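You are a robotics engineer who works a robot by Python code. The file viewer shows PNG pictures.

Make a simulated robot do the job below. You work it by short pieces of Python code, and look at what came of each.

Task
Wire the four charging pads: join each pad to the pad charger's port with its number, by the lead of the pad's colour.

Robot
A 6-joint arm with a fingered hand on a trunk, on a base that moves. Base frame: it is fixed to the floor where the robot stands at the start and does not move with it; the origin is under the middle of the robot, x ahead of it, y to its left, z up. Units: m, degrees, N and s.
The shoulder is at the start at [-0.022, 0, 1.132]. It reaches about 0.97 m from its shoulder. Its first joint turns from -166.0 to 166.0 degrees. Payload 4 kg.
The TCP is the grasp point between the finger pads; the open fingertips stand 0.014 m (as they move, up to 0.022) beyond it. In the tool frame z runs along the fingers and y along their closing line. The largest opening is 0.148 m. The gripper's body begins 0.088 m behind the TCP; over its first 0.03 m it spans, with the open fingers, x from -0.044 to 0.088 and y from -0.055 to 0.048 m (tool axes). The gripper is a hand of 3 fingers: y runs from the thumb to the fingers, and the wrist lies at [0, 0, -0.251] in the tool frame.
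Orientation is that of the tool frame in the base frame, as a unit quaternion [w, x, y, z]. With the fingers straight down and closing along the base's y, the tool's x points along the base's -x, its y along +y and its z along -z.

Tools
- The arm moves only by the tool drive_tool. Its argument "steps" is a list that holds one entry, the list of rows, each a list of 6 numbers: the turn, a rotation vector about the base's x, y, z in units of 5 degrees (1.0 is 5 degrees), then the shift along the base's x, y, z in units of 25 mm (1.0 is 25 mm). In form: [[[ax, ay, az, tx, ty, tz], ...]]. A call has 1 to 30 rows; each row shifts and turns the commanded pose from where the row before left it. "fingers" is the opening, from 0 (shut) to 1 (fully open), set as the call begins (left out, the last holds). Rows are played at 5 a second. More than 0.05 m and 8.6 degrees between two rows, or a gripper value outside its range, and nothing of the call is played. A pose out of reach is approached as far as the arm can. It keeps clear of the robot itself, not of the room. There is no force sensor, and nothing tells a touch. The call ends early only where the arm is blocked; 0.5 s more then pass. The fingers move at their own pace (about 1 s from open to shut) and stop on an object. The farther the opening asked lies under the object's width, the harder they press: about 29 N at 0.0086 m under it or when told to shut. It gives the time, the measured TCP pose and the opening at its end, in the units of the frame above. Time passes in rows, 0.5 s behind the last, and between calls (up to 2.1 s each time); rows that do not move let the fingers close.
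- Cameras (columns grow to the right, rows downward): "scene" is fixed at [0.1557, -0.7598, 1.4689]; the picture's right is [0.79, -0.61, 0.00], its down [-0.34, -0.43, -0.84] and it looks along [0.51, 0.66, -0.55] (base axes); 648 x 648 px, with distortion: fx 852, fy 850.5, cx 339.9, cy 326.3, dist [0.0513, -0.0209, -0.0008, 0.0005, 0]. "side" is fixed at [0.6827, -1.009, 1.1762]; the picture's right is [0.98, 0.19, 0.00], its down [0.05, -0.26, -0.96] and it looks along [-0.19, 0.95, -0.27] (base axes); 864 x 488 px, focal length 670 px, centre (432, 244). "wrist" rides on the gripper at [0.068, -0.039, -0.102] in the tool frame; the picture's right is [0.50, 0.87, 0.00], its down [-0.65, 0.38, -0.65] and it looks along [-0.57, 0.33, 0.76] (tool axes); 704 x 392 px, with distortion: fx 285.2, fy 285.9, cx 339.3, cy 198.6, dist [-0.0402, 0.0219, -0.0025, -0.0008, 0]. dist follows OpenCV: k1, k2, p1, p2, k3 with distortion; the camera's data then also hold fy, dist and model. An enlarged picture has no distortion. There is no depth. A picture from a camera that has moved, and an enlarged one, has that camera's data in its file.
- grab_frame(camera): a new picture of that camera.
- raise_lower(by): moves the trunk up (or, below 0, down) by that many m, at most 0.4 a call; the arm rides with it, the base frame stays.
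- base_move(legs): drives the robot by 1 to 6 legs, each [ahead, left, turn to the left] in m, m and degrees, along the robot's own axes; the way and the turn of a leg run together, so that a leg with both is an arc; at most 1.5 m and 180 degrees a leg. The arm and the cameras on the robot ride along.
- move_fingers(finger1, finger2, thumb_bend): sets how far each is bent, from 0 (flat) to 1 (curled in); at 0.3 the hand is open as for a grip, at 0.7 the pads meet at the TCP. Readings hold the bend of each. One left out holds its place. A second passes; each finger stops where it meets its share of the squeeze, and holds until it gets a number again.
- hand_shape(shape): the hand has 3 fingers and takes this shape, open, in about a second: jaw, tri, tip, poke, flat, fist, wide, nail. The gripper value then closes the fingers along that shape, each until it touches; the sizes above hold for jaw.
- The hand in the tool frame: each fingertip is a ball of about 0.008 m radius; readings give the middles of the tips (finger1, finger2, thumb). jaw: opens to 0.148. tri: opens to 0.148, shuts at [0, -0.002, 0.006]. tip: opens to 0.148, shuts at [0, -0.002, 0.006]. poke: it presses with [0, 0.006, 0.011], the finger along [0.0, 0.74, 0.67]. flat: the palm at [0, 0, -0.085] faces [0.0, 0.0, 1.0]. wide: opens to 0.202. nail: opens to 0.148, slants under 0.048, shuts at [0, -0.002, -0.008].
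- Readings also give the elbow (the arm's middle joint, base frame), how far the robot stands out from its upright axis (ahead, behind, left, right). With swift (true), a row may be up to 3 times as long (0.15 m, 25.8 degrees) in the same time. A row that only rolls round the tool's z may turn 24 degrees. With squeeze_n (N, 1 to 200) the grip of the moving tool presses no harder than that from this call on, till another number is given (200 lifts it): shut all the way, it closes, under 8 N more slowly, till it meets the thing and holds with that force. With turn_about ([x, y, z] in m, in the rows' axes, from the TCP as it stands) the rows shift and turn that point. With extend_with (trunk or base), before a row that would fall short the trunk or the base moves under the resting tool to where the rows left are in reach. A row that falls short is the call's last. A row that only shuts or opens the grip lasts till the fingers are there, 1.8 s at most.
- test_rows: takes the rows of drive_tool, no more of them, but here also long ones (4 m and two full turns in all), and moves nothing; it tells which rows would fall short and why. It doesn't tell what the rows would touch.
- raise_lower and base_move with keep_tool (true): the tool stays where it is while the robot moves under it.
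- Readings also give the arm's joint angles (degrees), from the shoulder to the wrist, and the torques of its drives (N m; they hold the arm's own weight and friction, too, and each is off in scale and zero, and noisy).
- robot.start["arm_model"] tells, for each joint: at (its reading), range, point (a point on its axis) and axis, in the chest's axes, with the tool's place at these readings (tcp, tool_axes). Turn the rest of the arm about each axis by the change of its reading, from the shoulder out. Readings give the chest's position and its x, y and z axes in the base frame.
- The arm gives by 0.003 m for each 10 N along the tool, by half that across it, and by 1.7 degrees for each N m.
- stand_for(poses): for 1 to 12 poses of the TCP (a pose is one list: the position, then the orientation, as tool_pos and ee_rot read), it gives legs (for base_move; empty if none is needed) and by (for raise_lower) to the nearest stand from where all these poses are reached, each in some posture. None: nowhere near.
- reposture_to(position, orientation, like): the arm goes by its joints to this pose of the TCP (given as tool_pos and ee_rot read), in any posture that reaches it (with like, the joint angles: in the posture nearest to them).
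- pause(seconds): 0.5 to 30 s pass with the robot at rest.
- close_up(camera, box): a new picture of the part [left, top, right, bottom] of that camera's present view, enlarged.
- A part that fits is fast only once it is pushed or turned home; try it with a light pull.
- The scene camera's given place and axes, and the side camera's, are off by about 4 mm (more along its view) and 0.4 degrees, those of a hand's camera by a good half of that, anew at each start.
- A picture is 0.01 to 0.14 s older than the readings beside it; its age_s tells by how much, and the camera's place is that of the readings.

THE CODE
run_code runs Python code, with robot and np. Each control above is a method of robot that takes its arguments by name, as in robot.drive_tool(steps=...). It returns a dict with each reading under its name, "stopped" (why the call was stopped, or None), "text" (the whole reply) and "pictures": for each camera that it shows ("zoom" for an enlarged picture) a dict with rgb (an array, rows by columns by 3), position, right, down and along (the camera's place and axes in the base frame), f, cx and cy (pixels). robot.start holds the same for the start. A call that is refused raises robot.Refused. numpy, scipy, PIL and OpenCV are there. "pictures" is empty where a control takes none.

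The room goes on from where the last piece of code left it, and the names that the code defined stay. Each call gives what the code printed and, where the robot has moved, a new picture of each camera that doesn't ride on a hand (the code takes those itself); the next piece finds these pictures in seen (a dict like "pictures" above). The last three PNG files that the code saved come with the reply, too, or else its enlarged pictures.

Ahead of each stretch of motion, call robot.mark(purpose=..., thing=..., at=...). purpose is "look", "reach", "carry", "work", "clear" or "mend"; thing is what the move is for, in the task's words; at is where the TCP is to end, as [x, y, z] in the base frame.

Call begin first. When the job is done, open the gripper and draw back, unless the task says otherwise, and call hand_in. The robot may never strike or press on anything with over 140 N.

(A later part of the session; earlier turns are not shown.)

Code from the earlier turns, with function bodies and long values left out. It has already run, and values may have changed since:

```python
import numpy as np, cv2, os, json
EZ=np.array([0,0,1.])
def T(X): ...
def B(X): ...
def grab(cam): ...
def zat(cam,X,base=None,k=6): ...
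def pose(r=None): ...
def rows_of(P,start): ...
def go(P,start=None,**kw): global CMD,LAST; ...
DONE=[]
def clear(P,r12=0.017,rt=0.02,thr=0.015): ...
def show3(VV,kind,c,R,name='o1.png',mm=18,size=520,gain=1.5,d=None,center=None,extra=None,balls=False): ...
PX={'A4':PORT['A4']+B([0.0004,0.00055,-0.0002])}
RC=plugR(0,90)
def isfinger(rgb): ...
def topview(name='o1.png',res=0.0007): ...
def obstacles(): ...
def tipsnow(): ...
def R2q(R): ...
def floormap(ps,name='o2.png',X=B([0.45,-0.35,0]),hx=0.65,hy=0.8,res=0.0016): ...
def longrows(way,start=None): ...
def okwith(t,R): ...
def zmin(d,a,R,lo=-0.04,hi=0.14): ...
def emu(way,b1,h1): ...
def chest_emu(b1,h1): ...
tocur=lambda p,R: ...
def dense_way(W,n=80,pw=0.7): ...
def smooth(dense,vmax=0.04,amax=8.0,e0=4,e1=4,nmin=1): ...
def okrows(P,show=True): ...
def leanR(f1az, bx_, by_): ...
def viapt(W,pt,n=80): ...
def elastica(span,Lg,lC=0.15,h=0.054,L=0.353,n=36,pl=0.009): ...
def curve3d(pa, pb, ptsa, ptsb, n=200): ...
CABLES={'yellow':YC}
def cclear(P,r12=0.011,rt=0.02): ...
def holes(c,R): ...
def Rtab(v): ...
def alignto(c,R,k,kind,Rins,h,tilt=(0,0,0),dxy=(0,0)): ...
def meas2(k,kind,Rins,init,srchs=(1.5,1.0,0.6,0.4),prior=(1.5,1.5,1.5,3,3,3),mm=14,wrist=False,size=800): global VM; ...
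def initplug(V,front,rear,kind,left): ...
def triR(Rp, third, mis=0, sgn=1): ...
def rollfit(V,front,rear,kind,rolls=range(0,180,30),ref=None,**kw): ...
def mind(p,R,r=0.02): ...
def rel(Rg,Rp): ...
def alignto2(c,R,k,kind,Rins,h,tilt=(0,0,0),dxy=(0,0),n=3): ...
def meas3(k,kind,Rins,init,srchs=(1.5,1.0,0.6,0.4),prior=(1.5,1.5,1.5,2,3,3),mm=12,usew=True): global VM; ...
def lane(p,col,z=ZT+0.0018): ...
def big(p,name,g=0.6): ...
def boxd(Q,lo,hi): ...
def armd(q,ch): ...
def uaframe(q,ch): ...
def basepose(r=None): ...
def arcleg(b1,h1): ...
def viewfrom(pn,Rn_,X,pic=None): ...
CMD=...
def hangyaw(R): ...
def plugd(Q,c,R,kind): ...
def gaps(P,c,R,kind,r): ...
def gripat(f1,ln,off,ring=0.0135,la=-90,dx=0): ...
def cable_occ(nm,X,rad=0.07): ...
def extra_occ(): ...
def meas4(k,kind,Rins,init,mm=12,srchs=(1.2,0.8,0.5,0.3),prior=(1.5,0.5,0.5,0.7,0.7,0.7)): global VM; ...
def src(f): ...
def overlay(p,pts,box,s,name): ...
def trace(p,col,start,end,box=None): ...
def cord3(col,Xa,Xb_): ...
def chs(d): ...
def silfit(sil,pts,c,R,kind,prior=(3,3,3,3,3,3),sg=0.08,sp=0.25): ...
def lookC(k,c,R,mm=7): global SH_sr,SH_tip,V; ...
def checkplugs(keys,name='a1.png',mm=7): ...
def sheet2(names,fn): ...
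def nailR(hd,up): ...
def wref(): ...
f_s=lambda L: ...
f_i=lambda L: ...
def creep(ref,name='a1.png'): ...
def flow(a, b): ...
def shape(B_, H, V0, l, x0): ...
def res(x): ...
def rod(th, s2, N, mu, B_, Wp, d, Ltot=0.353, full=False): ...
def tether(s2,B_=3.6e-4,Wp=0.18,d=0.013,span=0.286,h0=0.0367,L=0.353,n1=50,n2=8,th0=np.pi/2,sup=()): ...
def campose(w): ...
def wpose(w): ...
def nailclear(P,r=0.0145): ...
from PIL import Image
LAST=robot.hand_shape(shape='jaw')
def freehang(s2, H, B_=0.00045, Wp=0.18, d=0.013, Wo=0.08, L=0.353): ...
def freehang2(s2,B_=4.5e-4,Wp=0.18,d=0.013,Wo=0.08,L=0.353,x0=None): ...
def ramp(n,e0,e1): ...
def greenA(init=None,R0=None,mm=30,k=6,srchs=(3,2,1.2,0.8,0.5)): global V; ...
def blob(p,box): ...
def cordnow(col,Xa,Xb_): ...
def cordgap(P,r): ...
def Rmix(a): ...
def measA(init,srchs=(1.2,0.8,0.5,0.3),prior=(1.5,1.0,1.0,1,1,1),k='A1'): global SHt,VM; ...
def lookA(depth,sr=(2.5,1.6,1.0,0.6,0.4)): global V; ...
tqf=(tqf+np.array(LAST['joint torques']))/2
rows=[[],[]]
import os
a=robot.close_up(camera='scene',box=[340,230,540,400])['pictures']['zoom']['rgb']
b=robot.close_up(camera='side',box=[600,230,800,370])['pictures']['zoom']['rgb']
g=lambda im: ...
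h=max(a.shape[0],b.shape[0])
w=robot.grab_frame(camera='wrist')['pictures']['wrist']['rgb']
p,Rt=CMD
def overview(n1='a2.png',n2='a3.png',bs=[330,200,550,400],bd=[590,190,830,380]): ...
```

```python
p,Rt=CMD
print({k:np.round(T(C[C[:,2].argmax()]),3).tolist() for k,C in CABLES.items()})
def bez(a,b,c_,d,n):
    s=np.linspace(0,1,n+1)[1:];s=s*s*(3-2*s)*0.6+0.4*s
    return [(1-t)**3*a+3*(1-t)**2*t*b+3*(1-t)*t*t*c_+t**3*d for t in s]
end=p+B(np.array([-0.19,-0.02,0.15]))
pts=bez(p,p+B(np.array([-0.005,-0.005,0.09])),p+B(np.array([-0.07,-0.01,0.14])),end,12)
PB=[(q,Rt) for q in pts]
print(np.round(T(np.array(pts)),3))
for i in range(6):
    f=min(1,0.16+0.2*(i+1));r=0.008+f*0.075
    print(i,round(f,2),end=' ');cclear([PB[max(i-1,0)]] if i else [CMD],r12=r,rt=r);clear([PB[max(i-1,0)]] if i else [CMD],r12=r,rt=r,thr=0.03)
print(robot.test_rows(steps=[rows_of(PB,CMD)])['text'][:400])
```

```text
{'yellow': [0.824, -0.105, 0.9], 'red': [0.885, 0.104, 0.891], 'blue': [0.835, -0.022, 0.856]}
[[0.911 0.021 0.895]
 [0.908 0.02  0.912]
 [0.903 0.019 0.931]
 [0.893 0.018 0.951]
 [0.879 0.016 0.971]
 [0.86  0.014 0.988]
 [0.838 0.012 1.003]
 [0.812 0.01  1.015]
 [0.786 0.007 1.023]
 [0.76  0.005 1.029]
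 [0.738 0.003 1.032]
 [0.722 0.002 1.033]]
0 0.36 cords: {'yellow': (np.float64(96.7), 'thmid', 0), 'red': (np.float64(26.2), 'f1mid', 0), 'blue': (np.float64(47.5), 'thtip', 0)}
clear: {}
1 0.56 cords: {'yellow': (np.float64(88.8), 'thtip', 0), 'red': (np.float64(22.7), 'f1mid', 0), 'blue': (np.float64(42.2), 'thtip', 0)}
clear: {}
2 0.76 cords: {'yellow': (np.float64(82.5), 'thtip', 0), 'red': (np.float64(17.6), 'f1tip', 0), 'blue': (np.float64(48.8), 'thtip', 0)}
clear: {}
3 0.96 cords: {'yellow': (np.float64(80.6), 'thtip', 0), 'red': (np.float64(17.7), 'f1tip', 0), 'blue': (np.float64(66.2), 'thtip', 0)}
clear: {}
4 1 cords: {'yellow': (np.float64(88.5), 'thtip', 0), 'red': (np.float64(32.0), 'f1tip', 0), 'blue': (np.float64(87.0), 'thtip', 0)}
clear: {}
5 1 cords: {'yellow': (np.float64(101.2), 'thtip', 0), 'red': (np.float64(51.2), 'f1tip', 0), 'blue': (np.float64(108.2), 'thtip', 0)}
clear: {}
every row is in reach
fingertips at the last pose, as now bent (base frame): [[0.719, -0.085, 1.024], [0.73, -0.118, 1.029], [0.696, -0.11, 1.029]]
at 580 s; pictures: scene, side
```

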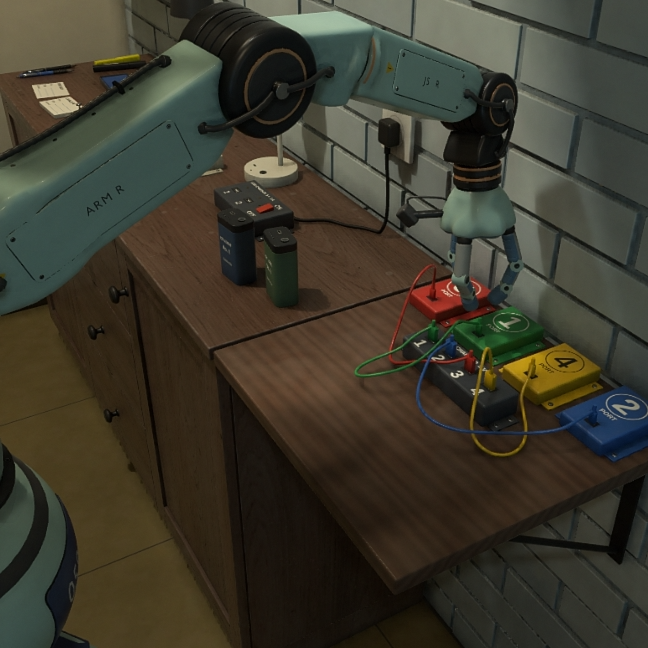

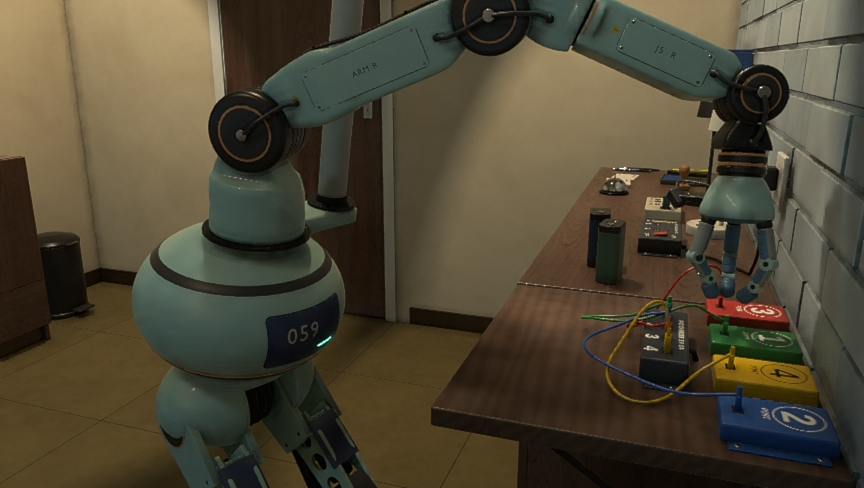

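```python
p,Rt=CMD
end=p+B(np.array([-0.19,-0.03,0.15]))
def bez2(a,b,c_,d,n):
    s=np.linspace(0,1,n+1)[1:];s=np.sin(s*np.pi/2)*0.5+0.5*s
    return [(1-t)**3*a+3*(1-t)**2*t*b+3*(1-t)*t*t*c_+t**3*d for t in s]
pts=bez2(p,p+B(np.array([-0.01,-0.02,0.08])),p+B(np.array([-0.07,-0.03,0.14])),end,12)
PB=[(q,Rt) for q in pts]
print(np.round(T(np.array(pts)),3))
robot.mark(purpose='clear',thing='the wired charging pads',at=[float(x) for x in end])
go(PB,fingers=0.8)
overview()
checkplugs(['A1','A2','A3','A4','Cgreen','Cblue','Cred','Cyel'],name='tmp2.png',mm=10)
os.remove('tmp2.png')
g=lambda im:np.clip(im*1.6,0,255).astype(np.uint8)
s0=robot.start['pictures'];sc=robot.grab_frame(camera='scene')['pictures']['scene']['rgb'];si=robot.grab_frame(camera='side')['pictures']['side']['rgb']
top=np.concatenate([g(s0['scene']['rgb']),g(sc)],1);bot=np.concatenate([g(s0['side']['rgb']),g(si)],1)
Image.fromarray(np.concatenate([np.pad(top,((0,0),(0,bot.shape[1]-top.shape[1]),(0,0))),bot],0)).save('a1.png')
```

```text
[[ 0.907  0.016  0.908]
 [ 0.899  0.011  0.931]
 [ 0.887  0.006  0.952]
 [ 0.873  0.002  0.971]
 [ 0.856 -0.001  0.987]
 [ 0.837 -0.003  1.   ]
 [ 0.817 -0.005  1.01 ]
 [ 0.797 -0.006  1.019]
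 [ 0.776 -0.007  1.025]
 [ 0.757 -0.008  1.029]
 [ 0.738 -0.008  1.032]
 [ 0.722 -0.008  1.033]]
t 582.6 T [ 0.7225 -0.0095  1.0328] err mm [ 0.3 -1.6 -0.6] deg [ 0.13 -0.2   0.3 ] w 0.1163 [0.38, 0.38, 0.39] [[0.0576, 0.033, 0.0058], [-0.0576, 0.0339, 0.0056], [-0.0003, -0.0668, 0.0053]] [-28.7, 11.4, 0.0, 99.9, -15.5, 63.2, -9.4]
A1 tip minus port mm [  0.08  -0.1  -11.89] turn off deg [-0.2 -0.   0.8]
A2 tip minus port mm [ -0.43  -0.66 -11.39] turn off deg [-0.6  0.3  0.5]
A3 tip minus port mm [  0.45   0.15 -11.86] turn off deg [ 0.4 -0.9  1. ]
A4 tip minus port mm [ -0.16  -0.32 -11.65] turn off deg [-0.7  0.1  0.9]
Cgreen tip minus port mm [ 0.05 -0.48 -7.07] turn off deg [-0.8  0.   0.4]
Cblue tip minus port mm [ 0.1   0.24 -6.99] turn off deg [-0.1 -1.3 -4.1]
Cred tip minus port mm [ 0.05 -0.59 -7.03] turn off deg [ 0.  -0.5  0.3]
Cyel tip minus port mm [-0.05 -0.29 -6.85] turn off deg [ 0.5  0.1 -4.8]
at 583 s; pictures: scene, side, a2.png, a3.png, a1.png
```

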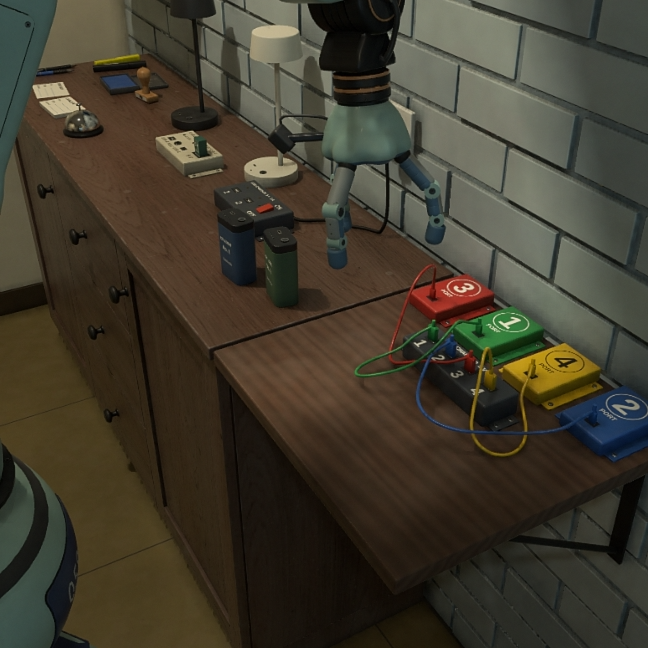

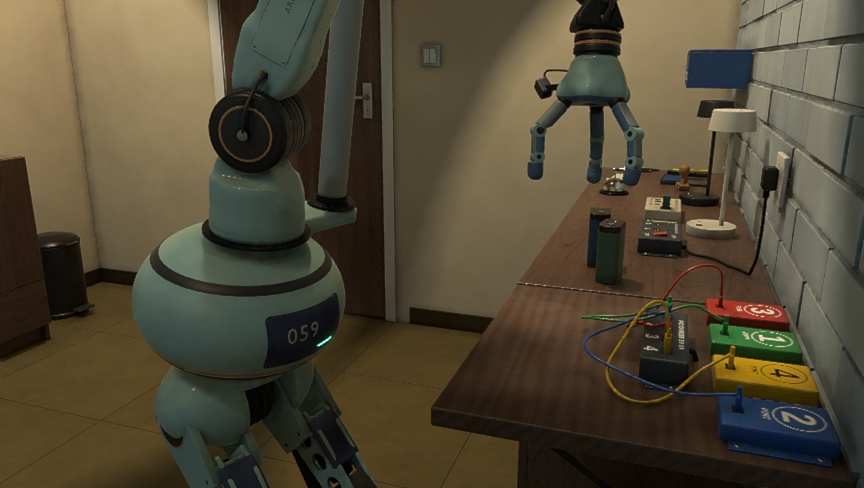

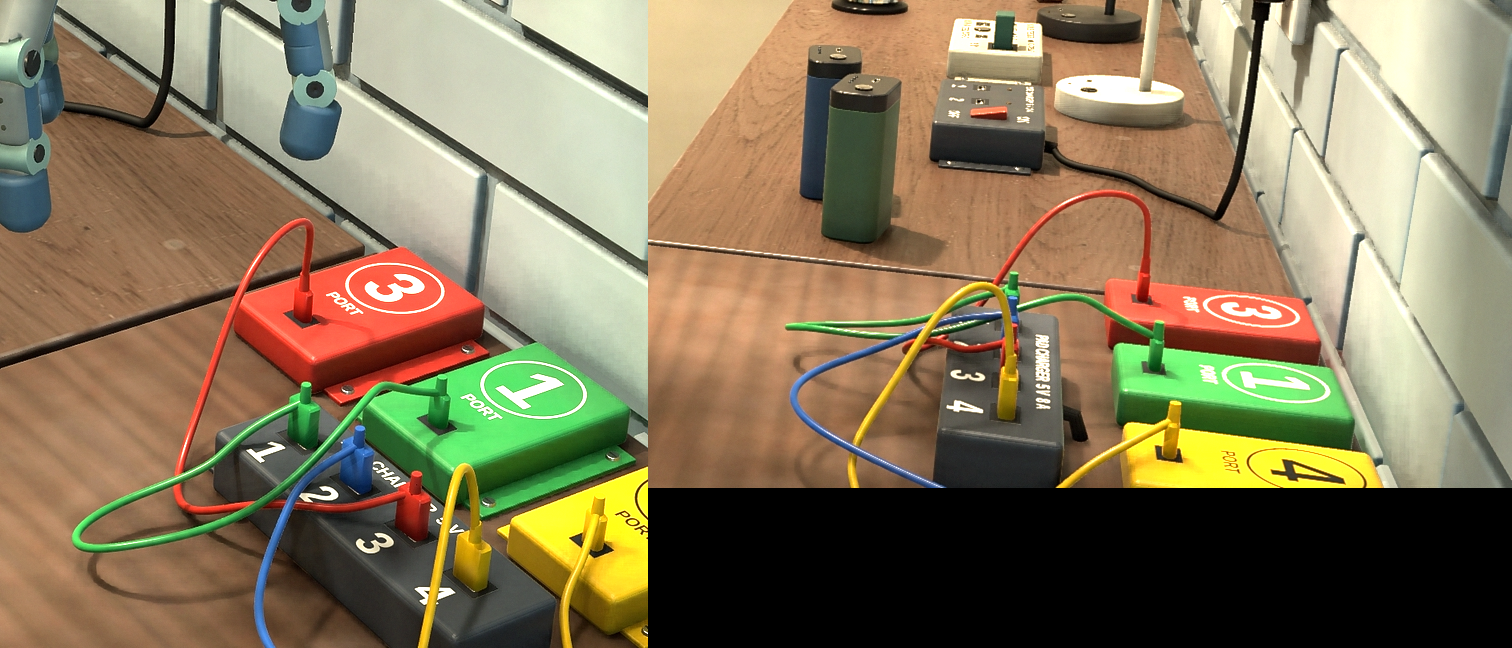

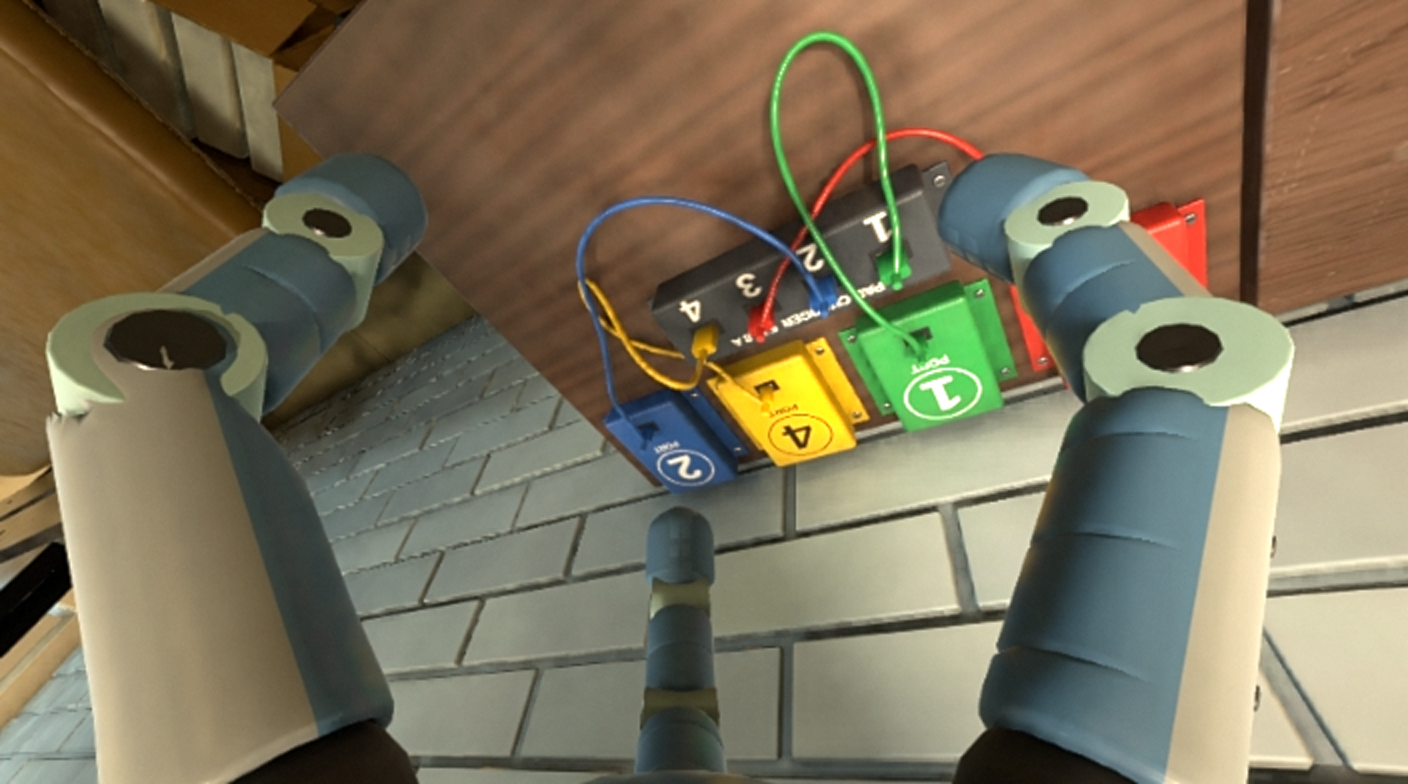

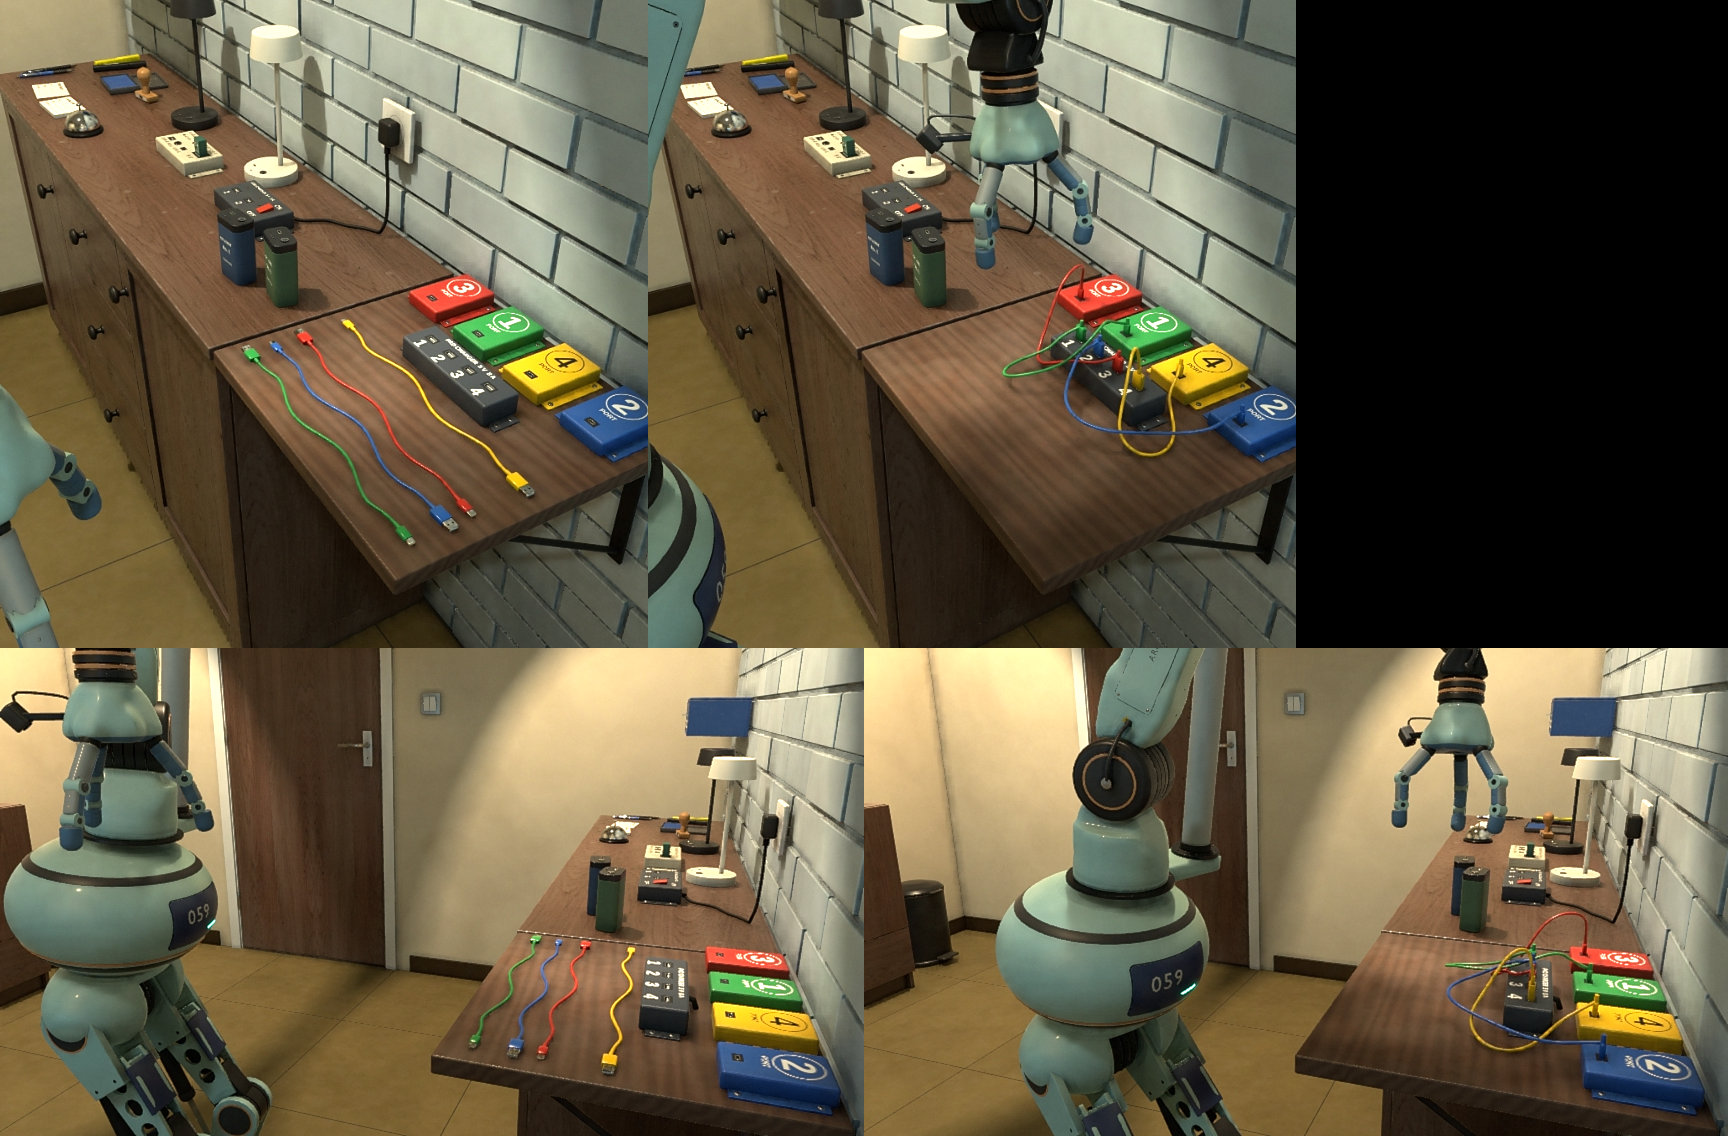

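Request:
hand_in()

```text
Handed in.
```

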